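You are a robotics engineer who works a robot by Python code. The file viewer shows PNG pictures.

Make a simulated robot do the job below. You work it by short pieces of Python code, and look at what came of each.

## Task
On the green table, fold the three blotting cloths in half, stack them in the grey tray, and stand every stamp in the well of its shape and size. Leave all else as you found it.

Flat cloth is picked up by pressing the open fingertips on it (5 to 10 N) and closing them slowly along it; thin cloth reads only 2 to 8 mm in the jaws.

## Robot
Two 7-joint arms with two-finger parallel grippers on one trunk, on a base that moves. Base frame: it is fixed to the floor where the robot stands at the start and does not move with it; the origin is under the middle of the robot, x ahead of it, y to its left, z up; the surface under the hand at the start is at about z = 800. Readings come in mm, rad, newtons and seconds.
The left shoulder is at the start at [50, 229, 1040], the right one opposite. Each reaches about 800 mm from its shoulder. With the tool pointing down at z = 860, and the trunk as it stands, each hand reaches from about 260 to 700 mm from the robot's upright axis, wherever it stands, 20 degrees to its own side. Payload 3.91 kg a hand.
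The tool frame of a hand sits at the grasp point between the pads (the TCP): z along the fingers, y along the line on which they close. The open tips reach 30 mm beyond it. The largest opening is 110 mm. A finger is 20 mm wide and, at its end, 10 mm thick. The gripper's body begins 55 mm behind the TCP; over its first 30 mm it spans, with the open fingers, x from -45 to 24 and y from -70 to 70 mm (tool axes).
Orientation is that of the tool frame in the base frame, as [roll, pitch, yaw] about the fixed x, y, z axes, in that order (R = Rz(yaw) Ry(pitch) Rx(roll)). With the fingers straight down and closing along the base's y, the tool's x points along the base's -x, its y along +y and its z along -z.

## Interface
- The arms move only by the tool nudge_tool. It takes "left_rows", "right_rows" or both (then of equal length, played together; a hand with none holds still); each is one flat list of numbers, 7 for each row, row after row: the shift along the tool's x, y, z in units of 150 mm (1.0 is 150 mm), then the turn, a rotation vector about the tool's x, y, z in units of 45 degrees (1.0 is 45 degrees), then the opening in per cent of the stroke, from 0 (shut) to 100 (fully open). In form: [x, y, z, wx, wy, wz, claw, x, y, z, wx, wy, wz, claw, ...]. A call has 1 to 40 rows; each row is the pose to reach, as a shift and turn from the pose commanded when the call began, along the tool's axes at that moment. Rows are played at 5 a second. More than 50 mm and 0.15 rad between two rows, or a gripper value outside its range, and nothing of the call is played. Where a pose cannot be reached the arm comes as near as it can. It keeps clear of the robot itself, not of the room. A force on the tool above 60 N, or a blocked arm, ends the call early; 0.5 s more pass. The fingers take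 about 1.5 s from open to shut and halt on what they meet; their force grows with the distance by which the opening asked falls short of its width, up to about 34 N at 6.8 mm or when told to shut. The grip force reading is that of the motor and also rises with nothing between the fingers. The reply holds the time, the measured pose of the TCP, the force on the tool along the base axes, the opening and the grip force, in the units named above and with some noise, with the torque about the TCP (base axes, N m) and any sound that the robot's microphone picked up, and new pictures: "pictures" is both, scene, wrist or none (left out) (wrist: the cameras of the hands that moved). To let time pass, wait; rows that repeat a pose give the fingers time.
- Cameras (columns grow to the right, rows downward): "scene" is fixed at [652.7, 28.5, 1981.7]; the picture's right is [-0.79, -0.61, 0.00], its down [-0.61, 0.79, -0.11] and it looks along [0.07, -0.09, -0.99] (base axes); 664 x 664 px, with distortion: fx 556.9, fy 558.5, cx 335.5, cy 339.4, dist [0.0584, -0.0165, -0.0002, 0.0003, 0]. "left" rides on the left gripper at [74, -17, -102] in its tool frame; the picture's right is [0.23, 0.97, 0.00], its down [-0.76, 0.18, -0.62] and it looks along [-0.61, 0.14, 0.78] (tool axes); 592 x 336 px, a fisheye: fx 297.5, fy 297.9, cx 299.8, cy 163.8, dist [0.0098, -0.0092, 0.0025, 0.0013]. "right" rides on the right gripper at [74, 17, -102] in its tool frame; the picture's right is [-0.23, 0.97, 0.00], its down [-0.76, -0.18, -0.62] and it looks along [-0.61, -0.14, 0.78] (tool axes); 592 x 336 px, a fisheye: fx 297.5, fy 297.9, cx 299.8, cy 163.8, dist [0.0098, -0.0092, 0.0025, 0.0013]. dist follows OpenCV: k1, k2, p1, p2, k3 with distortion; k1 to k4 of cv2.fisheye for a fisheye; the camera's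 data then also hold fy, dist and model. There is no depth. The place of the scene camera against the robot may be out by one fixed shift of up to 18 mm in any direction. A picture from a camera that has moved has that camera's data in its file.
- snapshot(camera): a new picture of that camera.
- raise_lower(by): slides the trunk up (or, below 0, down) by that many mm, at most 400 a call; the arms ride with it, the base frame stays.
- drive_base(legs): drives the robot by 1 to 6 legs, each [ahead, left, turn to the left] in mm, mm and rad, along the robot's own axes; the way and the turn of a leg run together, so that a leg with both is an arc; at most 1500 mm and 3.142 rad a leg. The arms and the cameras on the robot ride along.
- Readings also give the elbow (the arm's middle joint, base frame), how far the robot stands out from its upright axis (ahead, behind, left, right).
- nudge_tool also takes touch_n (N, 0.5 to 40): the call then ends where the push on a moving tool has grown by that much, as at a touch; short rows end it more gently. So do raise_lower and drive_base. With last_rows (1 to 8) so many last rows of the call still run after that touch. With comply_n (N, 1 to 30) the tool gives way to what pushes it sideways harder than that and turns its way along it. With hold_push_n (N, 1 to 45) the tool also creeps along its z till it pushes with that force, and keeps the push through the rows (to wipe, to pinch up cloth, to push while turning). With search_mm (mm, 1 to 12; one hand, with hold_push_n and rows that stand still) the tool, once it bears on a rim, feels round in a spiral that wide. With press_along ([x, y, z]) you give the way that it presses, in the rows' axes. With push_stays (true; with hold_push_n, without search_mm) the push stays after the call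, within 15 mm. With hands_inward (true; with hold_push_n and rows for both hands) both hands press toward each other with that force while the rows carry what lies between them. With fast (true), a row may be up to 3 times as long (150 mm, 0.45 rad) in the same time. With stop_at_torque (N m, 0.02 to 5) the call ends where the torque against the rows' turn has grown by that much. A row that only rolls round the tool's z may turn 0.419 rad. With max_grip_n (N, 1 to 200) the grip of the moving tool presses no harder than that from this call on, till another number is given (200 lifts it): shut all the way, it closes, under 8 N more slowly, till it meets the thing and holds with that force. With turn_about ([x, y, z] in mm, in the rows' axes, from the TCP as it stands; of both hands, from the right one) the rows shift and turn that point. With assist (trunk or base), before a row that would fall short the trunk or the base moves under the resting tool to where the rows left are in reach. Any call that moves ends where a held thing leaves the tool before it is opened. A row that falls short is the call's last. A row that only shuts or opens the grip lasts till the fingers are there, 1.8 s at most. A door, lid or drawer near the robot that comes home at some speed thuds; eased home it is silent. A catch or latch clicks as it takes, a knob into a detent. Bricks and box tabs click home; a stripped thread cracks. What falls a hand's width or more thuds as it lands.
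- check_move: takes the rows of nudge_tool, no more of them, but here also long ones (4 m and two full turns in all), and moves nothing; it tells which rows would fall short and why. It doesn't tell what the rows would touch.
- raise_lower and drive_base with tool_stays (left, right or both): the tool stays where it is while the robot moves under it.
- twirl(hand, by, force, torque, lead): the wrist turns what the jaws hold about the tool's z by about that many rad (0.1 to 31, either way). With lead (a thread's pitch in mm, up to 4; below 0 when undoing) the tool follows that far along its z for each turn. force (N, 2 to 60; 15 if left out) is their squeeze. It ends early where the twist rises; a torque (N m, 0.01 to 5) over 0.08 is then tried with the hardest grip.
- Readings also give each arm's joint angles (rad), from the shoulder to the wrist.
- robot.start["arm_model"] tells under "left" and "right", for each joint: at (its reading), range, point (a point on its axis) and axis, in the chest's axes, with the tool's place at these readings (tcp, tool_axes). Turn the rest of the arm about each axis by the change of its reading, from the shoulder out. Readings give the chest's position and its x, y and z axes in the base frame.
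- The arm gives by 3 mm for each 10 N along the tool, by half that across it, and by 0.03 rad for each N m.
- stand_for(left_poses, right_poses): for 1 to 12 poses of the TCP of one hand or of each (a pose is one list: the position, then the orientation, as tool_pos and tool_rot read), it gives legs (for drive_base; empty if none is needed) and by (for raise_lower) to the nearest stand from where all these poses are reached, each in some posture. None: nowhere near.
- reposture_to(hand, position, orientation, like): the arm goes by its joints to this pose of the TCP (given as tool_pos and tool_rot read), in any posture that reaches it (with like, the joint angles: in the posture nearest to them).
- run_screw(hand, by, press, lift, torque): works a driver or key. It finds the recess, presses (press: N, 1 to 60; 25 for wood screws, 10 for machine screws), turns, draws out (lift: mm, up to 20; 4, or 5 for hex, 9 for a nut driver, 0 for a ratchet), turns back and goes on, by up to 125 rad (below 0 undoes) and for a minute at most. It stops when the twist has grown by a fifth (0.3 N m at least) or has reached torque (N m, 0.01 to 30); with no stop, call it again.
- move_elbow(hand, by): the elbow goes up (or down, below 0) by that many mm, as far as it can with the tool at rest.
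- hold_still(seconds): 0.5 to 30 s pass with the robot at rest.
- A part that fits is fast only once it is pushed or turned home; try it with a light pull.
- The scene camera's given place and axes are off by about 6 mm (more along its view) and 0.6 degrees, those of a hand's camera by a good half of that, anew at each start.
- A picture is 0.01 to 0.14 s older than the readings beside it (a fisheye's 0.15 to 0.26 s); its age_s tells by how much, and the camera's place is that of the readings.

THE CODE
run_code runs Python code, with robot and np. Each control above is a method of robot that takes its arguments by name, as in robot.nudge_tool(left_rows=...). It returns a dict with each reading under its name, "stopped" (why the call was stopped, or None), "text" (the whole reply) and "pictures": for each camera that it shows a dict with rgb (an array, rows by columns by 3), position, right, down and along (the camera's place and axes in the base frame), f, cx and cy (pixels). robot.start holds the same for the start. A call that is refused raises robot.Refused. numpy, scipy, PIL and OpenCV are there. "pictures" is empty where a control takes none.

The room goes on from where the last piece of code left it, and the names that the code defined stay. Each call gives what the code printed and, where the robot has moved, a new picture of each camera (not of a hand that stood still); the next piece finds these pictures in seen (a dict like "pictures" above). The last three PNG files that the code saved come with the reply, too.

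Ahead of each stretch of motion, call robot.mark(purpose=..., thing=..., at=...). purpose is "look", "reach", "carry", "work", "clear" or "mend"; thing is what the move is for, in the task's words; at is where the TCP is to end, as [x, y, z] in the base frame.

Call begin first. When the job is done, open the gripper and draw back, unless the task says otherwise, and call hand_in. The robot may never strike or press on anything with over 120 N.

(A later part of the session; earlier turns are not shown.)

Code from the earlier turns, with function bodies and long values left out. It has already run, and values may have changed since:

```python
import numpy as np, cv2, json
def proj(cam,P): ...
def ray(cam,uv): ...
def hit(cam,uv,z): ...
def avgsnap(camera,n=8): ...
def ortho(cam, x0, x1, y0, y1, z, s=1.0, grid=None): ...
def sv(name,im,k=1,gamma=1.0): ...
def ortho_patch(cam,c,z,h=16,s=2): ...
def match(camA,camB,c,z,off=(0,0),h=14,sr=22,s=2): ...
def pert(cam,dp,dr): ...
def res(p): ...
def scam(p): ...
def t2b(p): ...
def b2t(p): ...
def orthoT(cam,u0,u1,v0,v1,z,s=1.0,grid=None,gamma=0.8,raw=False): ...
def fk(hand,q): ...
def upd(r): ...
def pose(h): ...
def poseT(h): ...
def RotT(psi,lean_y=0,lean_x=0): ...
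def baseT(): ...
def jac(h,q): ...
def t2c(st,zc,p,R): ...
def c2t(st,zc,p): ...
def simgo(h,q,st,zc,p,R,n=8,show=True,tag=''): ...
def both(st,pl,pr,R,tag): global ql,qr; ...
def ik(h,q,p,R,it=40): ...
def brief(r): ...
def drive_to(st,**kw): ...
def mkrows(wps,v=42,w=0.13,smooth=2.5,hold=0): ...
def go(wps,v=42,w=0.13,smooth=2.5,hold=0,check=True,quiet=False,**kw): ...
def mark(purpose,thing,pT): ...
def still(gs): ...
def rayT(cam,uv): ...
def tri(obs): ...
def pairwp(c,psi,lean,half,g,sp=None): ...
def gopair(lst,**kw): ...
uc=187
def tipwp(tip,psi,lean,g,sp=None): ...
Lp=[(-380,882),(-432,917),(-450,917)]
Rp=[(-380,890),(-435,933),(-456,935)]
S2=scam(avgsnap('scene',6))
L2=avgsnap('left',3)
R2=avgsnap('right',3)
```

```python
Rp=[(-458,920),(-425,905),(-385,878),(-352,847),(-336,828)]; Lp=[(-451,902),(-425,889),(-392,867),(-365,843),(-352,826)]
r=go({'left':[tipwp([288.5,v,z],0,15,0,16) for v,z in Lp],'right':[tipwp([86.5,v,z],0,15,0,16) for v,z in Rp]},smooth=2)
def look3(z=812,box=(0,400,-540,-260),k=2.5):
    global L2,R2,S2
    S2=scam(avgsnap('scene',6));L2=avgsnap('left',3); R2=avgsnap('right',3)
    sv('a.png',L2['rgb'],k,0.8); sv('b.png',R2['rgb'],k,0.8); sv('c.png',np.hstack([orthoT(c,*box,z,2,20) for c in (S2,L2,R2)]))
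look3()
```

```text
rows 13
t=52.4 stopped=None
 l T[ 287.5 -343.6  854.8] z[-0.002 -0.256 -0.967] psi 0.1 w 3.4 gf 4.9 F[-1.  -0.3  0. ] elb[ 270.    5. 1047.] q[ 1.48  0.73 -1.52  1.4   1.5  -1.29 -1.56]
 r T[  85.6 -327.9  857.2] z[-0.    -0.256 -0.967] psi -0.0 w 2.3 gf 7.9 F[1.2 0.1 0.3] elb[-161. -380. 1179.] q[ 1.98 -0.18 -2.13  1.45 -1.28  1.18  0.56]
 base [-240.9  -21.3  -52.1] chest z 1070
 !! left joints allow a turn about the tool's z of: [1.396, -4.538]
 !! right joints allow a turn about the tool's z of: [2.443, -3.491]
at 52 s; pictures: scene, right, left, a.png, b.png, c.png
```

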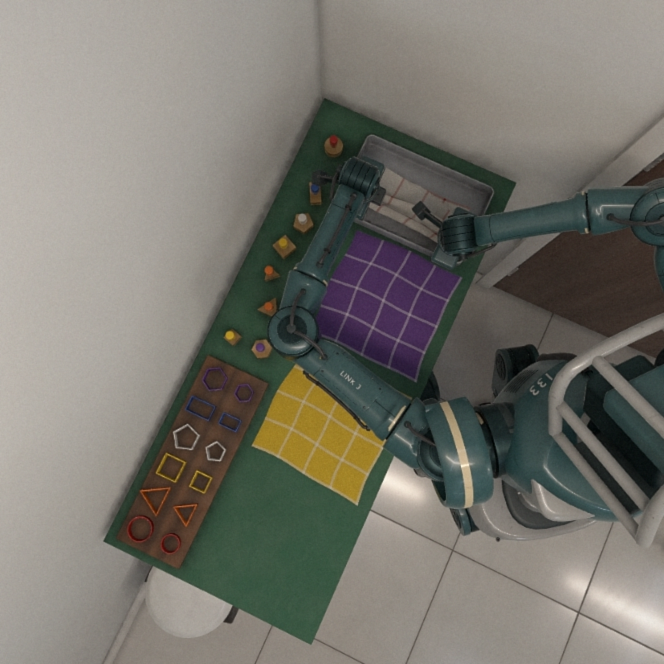

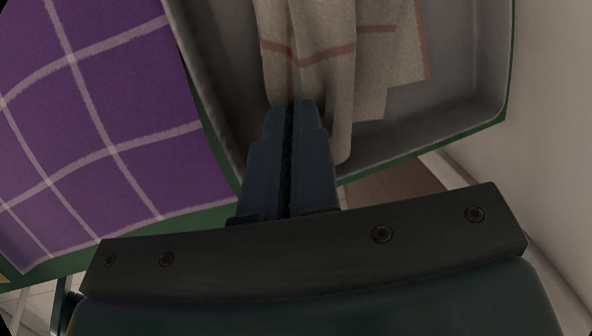

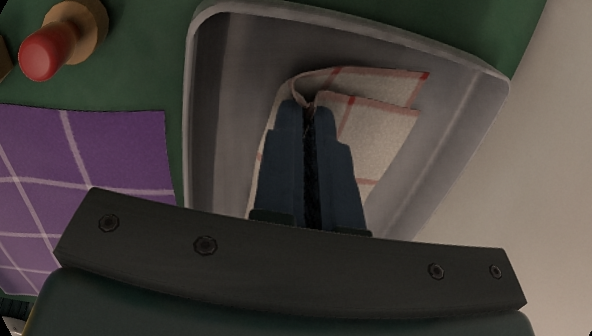

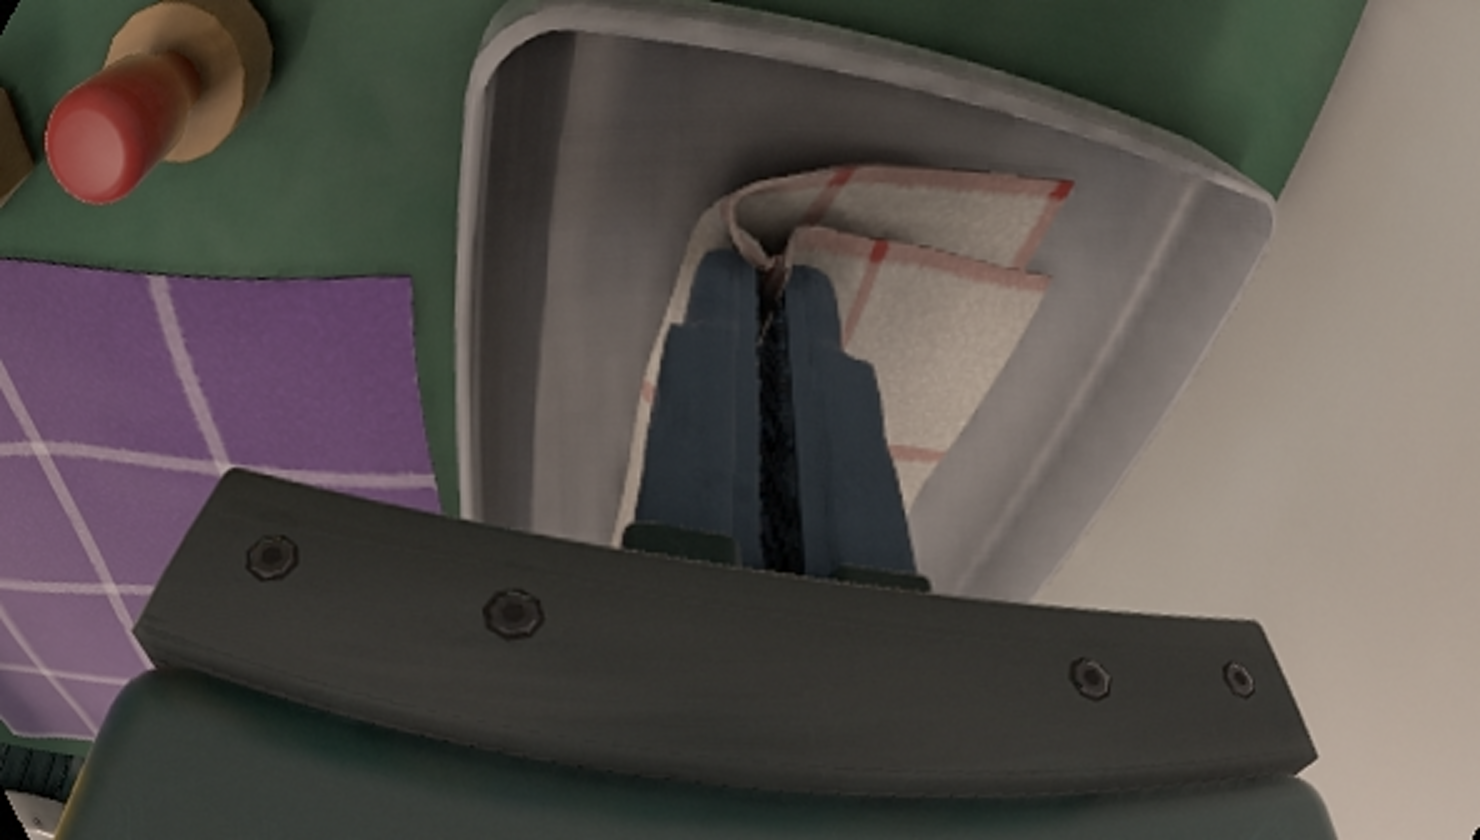

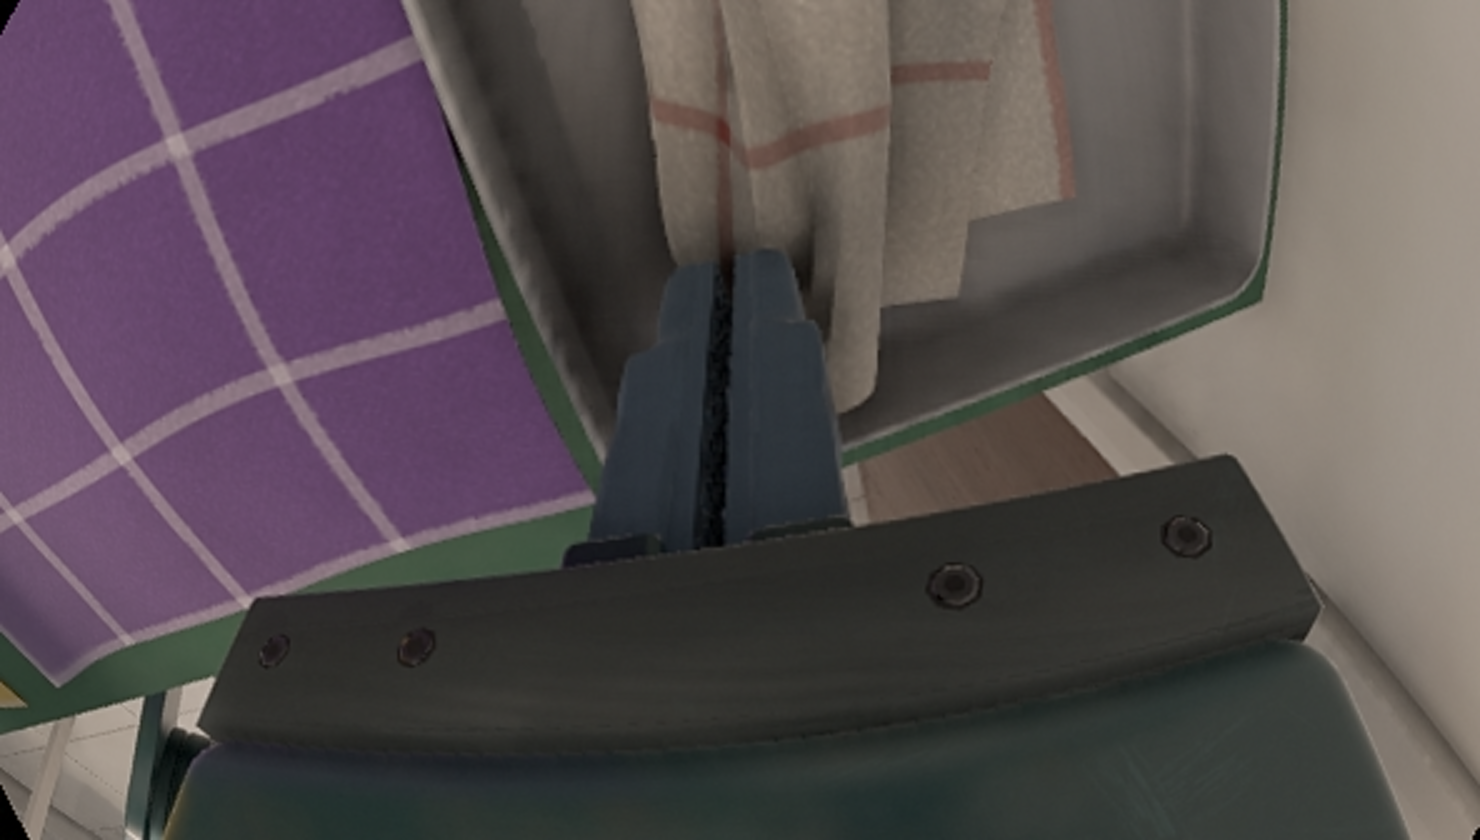

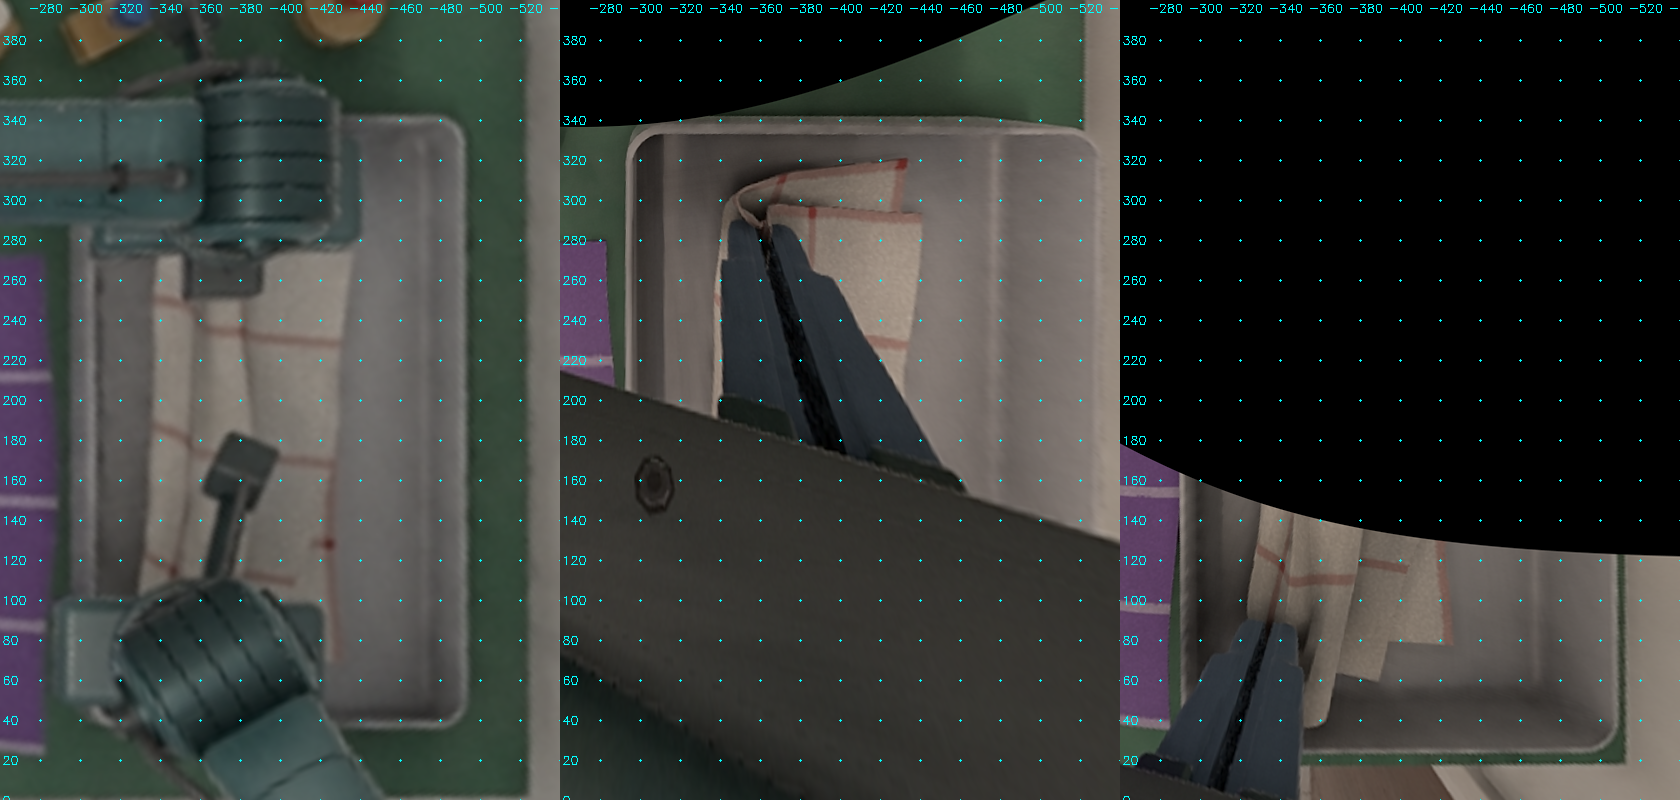

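```python
mark('clear','white blotting cloth',[188,-260,930])
r=go({'left':[tipwp([288.5,-352,826],0,15,22,16),tipwp([288.5,-350,828],0,15,26,3),tipwp([288.5,-338,872],0,15,30,18),tipwp([270,-250,900],0,8,46)],
      'right':[tipwp([86.5,-336,828],0,15,20,16),tipwp([86.5,-335,830],0,15,22,3),tipwp([86.5,-324,874],0,15,30,18),tipwp([66,-250,900],0,8,46)]},smooth=2)
look3()
```

```text
rows 9
t=59.6 stopped=None
 l T[ 270.3 -245.7  929.3] z[ 0.004 -0.146 -0.989] psi 0.1 w 49.0 gf 0.0 F[-0.1 -0.1  0.1] elb[ 281.   81. 1081.] q[ 1.62  0.97 -1.48  1.74  1.6  -1.54 -1.46]
 r T[  65.8 -244.5  929.3] z[-0.002 -0.144 -0.99 ] psi 0.2 w 49.8 gf 0.1 F[ 0.1 -0.  -0.1] elb[-174. -367. 1218.] q[ 2.11 -0.16 -1.92  1.57 -1.12  1.28  0.65]
 base [-240.8  -21.4  -52.1] chest z 1070
 !! left joints allow a turn about the tool's z of: [1.396, -4.363]
 !! right joints allow a turn about the tool's z of: [2.269, -3.665]
at 60 s; pictures: scene, right, left, a.png, b.png, c.png
```

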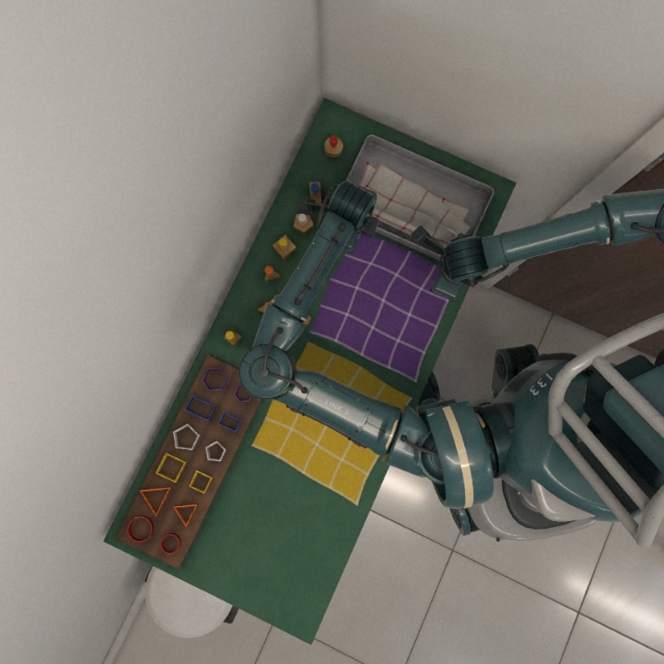

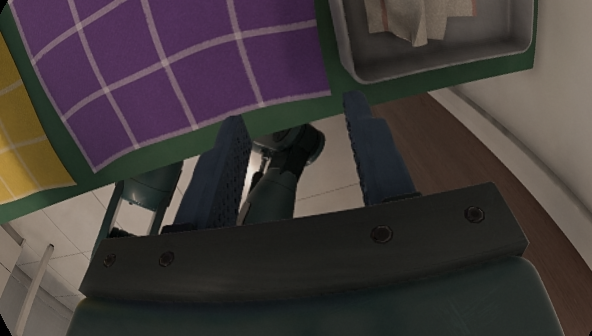

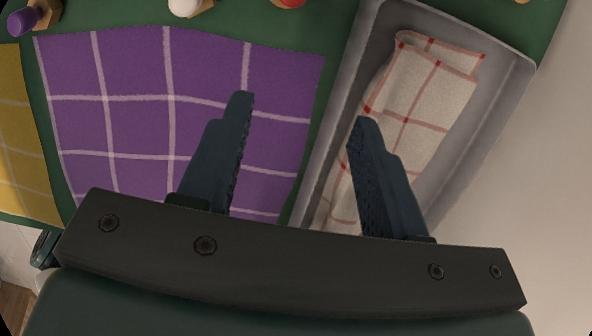

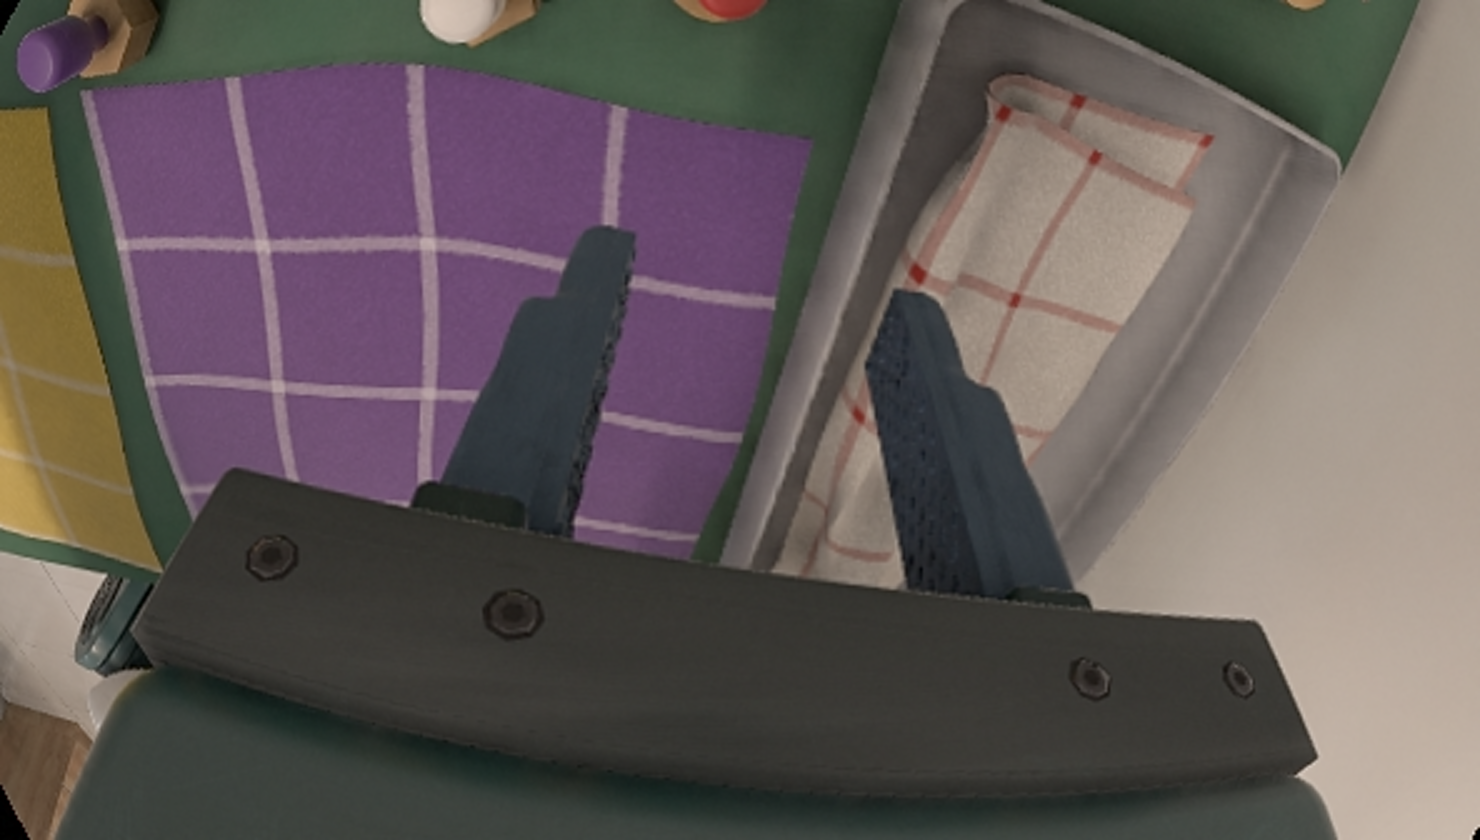

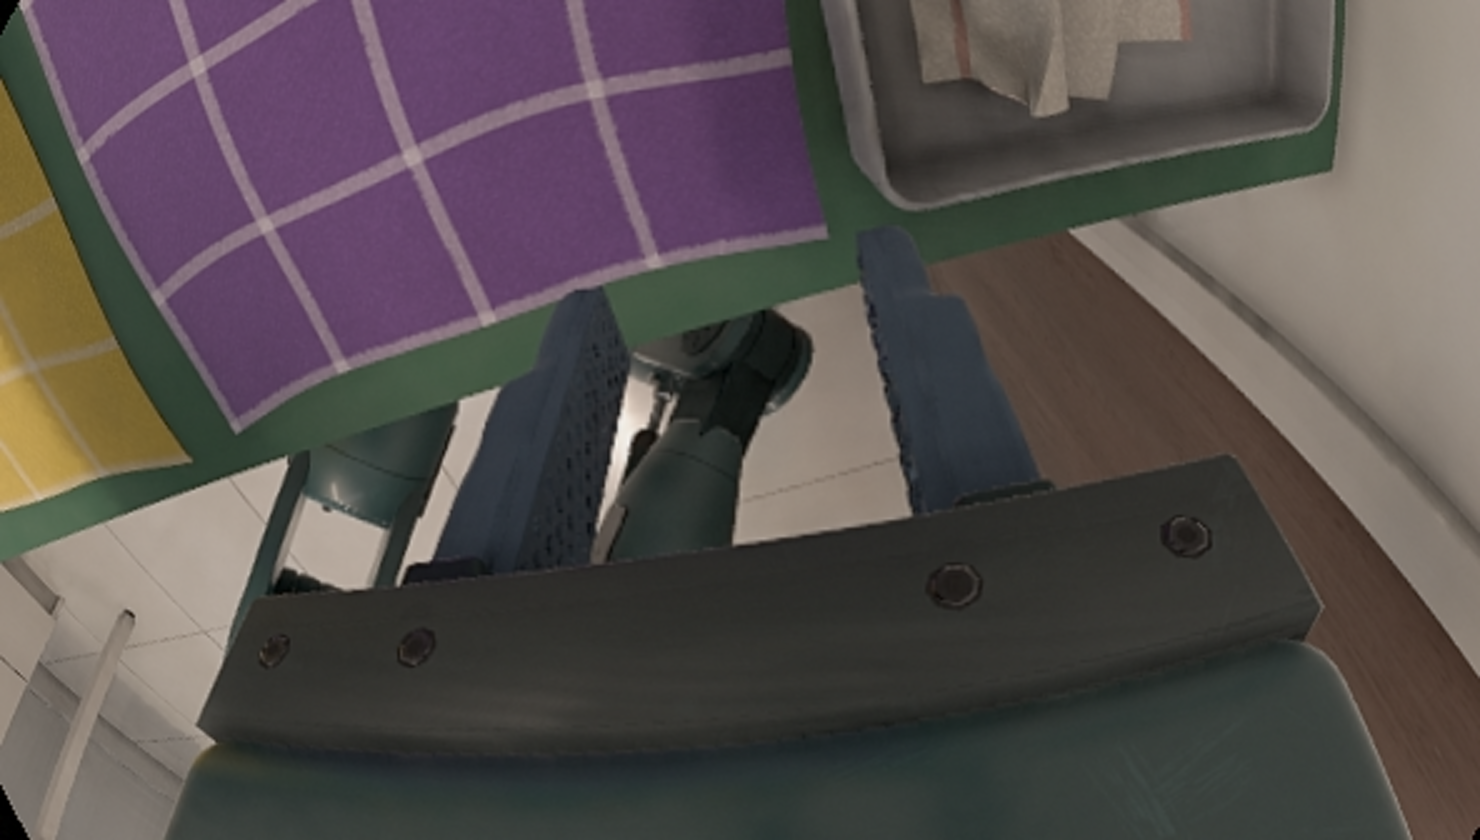

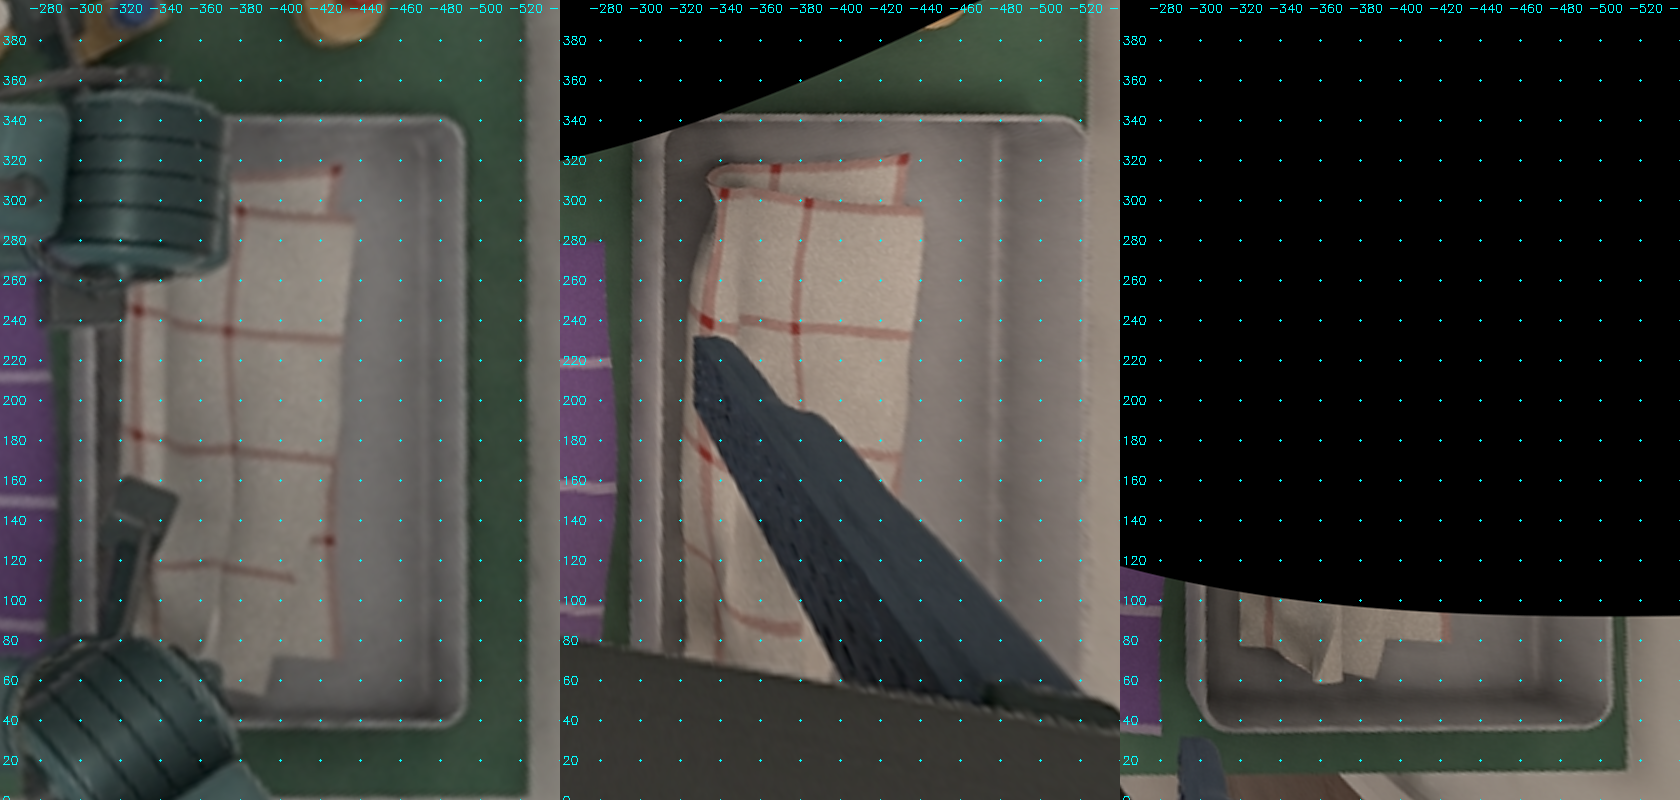

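```python
S2=scam(avgsnap('scene',16));L2=avgsnap('left',10); R2=avgsnap('right',10)
sv('a.png',R2['rgb'][0:70,350:500],9,0.7); sv('b.png',L2['rgb'][10:250,290:500],5,0.7); sv('c.png',orthoT(S2,30,340,-480,-300,812,4,20,0.7))
```

```text
at 60 s; pictures: a.png, b.png, c.png
```

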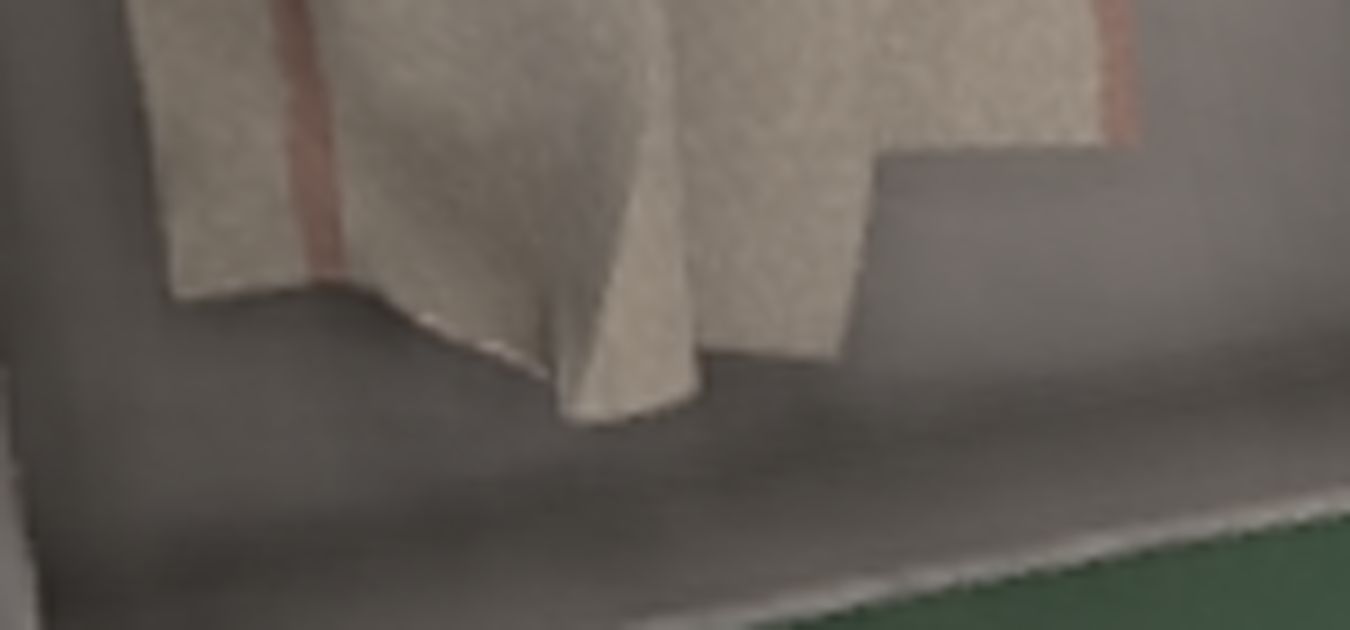

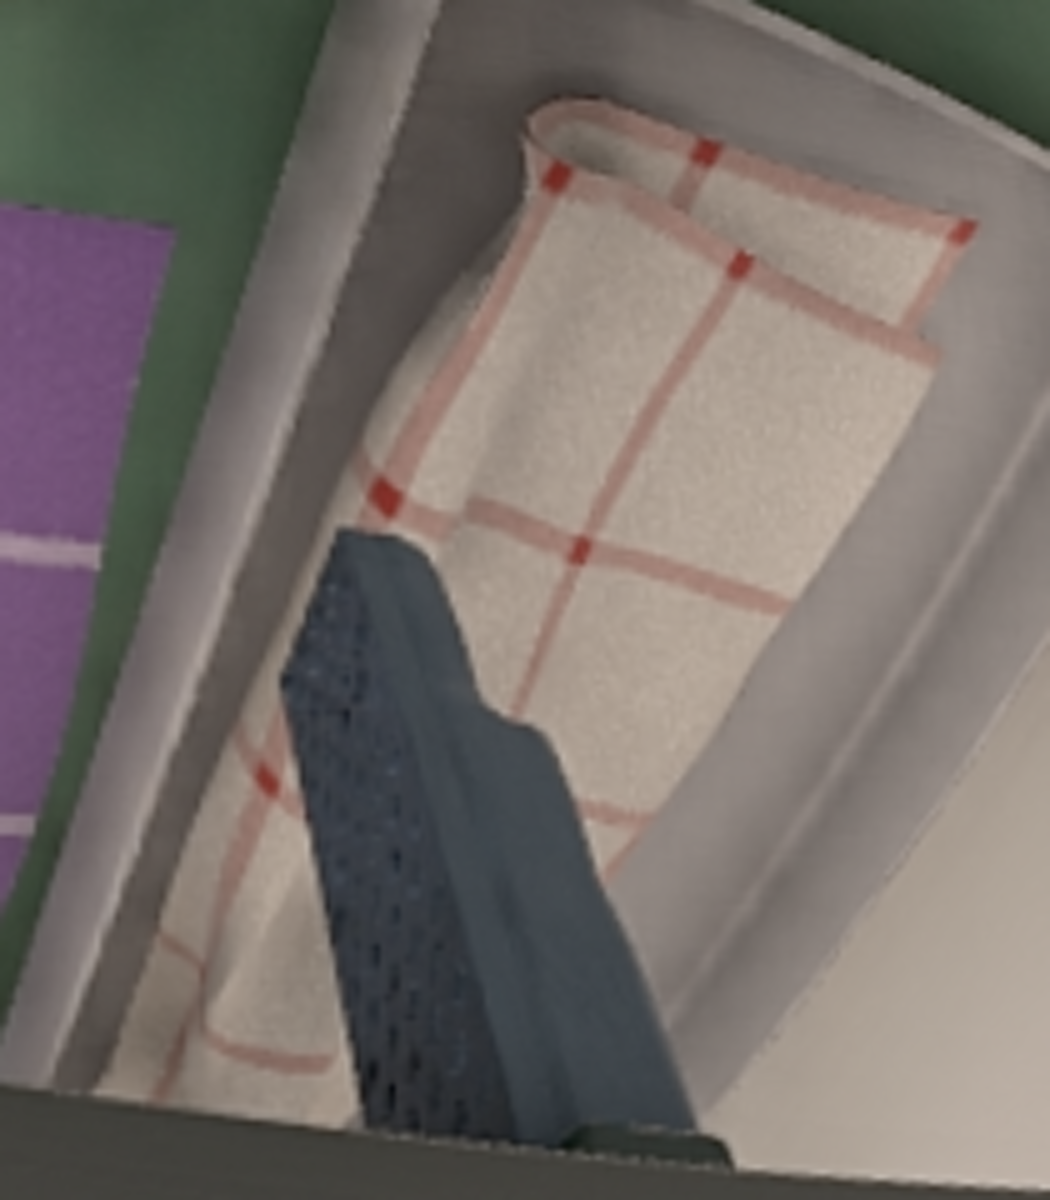

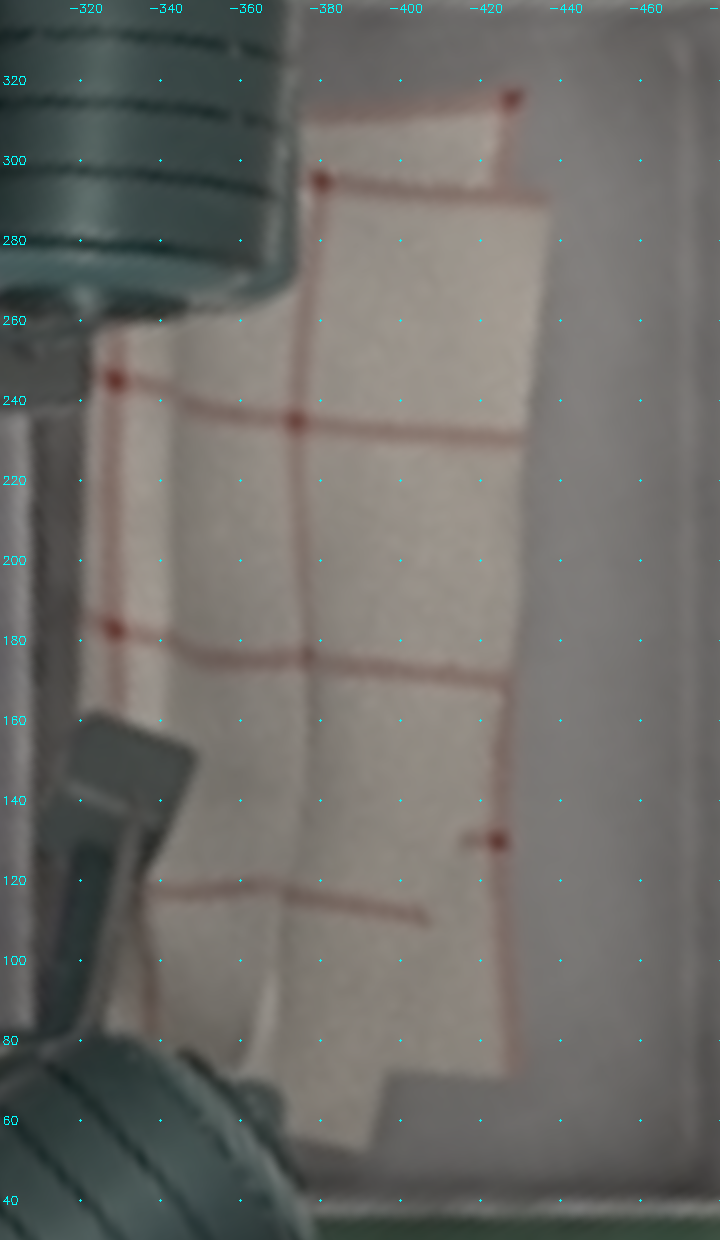

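```python
mark('mend','white blotting cloth',[69,-383,834])
r=go({'left':[([254,-175,905],RotT(0),46),([252,-160,885],RotT(0),46)],
      'right':[([69,-378,905],RotT(0),0),([69,-383,848],RotT(0),0,25)]},smooth=2)
R2=avgsnap('right',4)
sv('a.png',R2['rgb'],2.5,0.8); sv('c.png',orthoT(R2,20,160,-480,-300,806,5,10,0.7))
```

```text
rows 8
t=62.0 stopped=None
 l T[ 251.8 -160.2  886.3] z[-0.003 -0.002 -1.   ] psi 0.1 w 49.0 gf 0.1 F[ 0.1 -0.3  0.1] elb[ 276.  140. 1068.] q[ 1.55  1.17 -1.52  1.97  1.58 -1.6  -1.43]
 r T[  69.  -383.5  847.8] z[ 0.002  0.006 -1.   ] psi -0.2 w 0.0 gf 23.0 F[0.  0.1 0.2] elb[-207. -440. 1144.] q[ 1.84  0.06 -2.06  1.38 -1.18  1.18  0.27]
 base [-240.9  -21.3  -52.1] chest z 1070
 !! left joints allow a turn about the tool's z of: [1.571, -4.363]
 !! right joints allow a turn about the tool's z of: [2.967, -3.316]
at 62 s; pictures: scene, right, left, a.png, c.png
```

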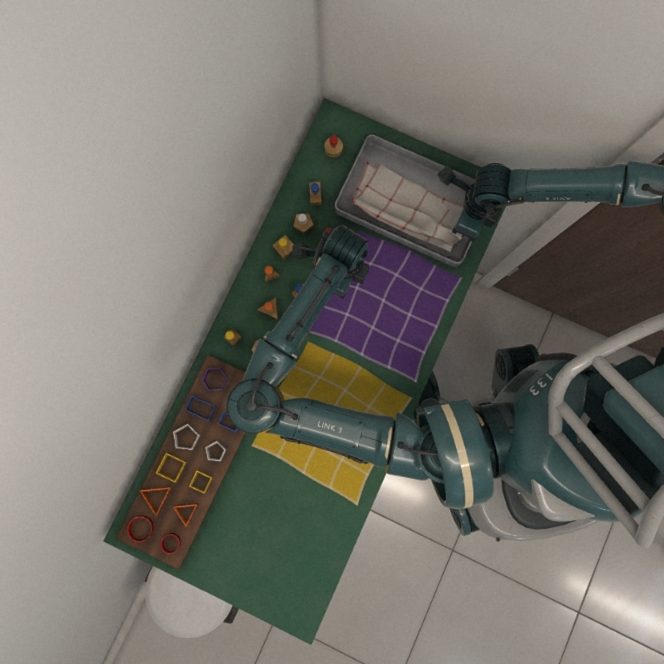

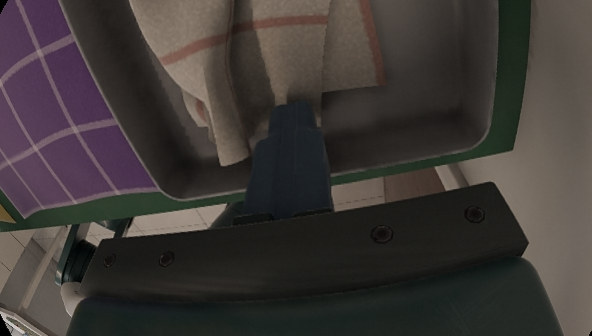

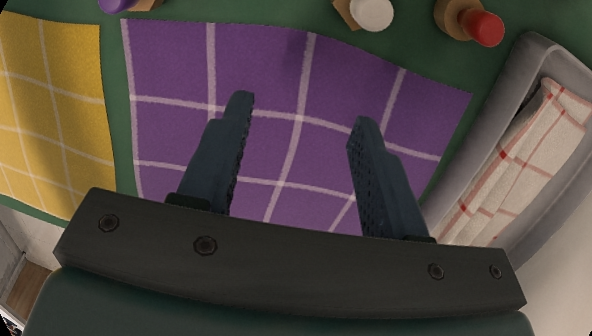

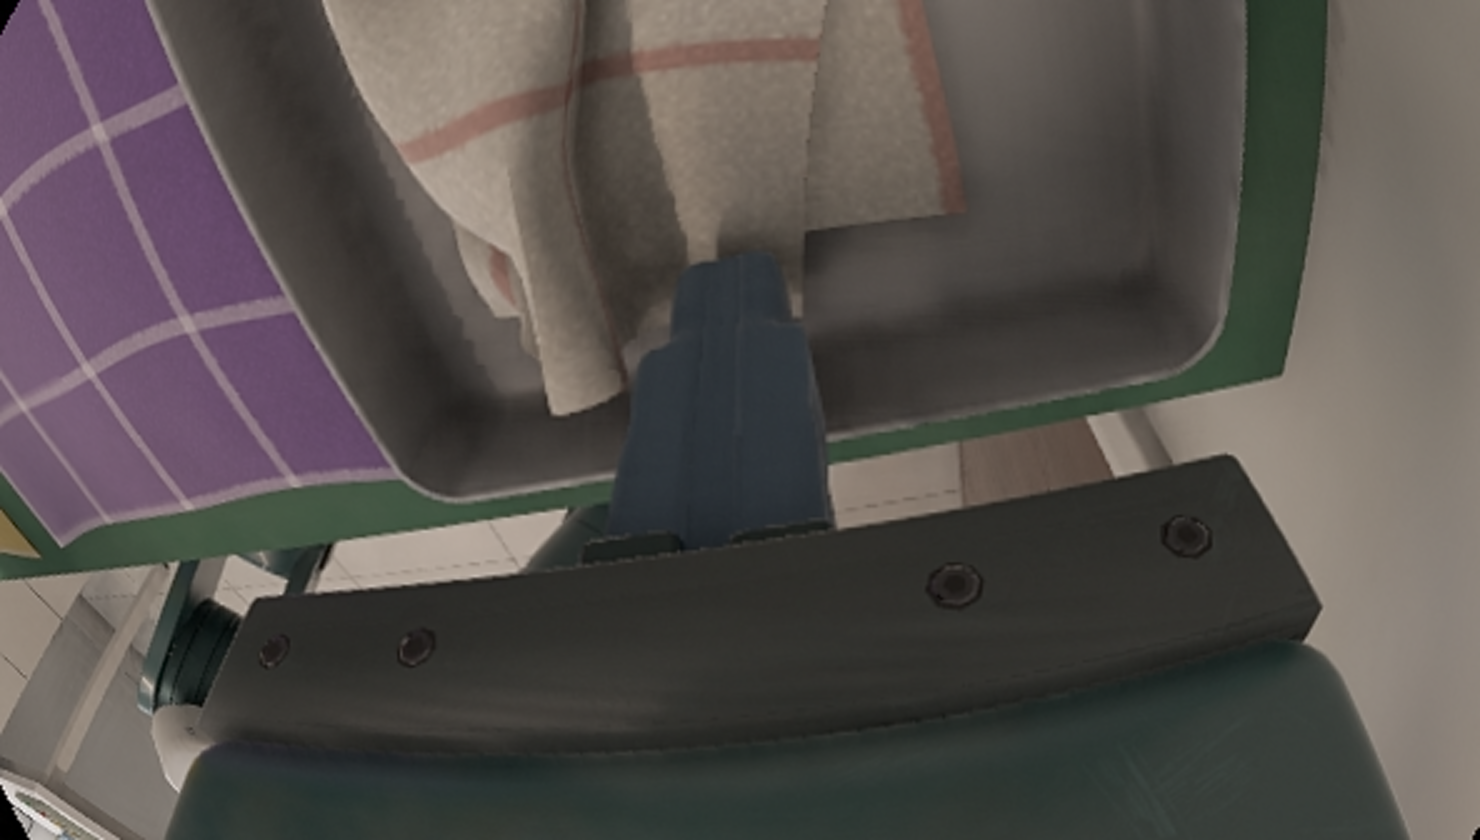

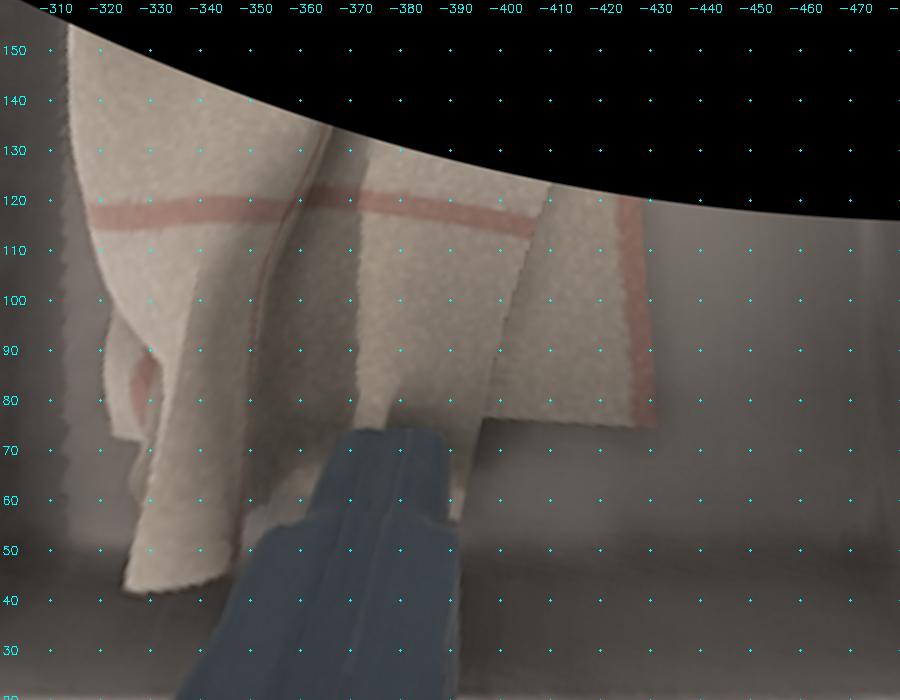

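```python
r=go({'right':[([66.5,-381,838],RotT(0),0,12)]},smooth=1.5,quiet=True)
p0,R0_=poseT('right')
rows=still([0]*5)
for a in (0.05,0.15,0.3,0.45,0.6,0.75,0.9,1.0):
    d=R0_.inv().apply(np.array([3,-42,0])*a); d[2]=0
    rows+=list(d/150)+[0,0,0,0]
r=upd(robot.nudge_tool(right_rows=[float(x) for x in rows],hold_push_n=3.5)); brief(r)
R2=avgsnap('right',4); S2=scam(avgsnap('scene',8)); L2=avgsnap('left',4)
sv('a.png',R2['rgb'],2.5,0.8); sv('c.png',np.hstack([orthoT(R2,20,340,-480,-300,808,3,20,0.7),orthoT(S2,20,340,-480,-300,812,3,20,0.7),orthoT(L2,20,340,-480,-300,815,3,20,0.7)]))
```

```text
t=66.0 stopped=None
 l T[ 251.7 -160.1  886.4] z[-0.003 -0.002 -1.   ] psi 0.1 w 49.0 gf 0.1 F[ 0.2 -0.2  0. ] elb[ 276.  140. 1068.] q[ 1.55  1.17 -1.52  1.97  1.58 -1.6  -1.43]
 r T[  70.8 -422.1  836.4] z[-0.    -0.007 -1.   ] psi -0.2 w 0.0 gf 23.7 F[-0.9  0.9  3.6] elb[-210. -447. 1130.] q[ 1.8   0.08 -2.07  1.28 -1.2   1.2   0.16]
 base [-241.   -21.2  -52.1] chest z 1070
 !! right joints allow a turn about the tool's z of: [2.967, -3.142]
at 66 s; pictures: scene, right, a.png, c.png
```

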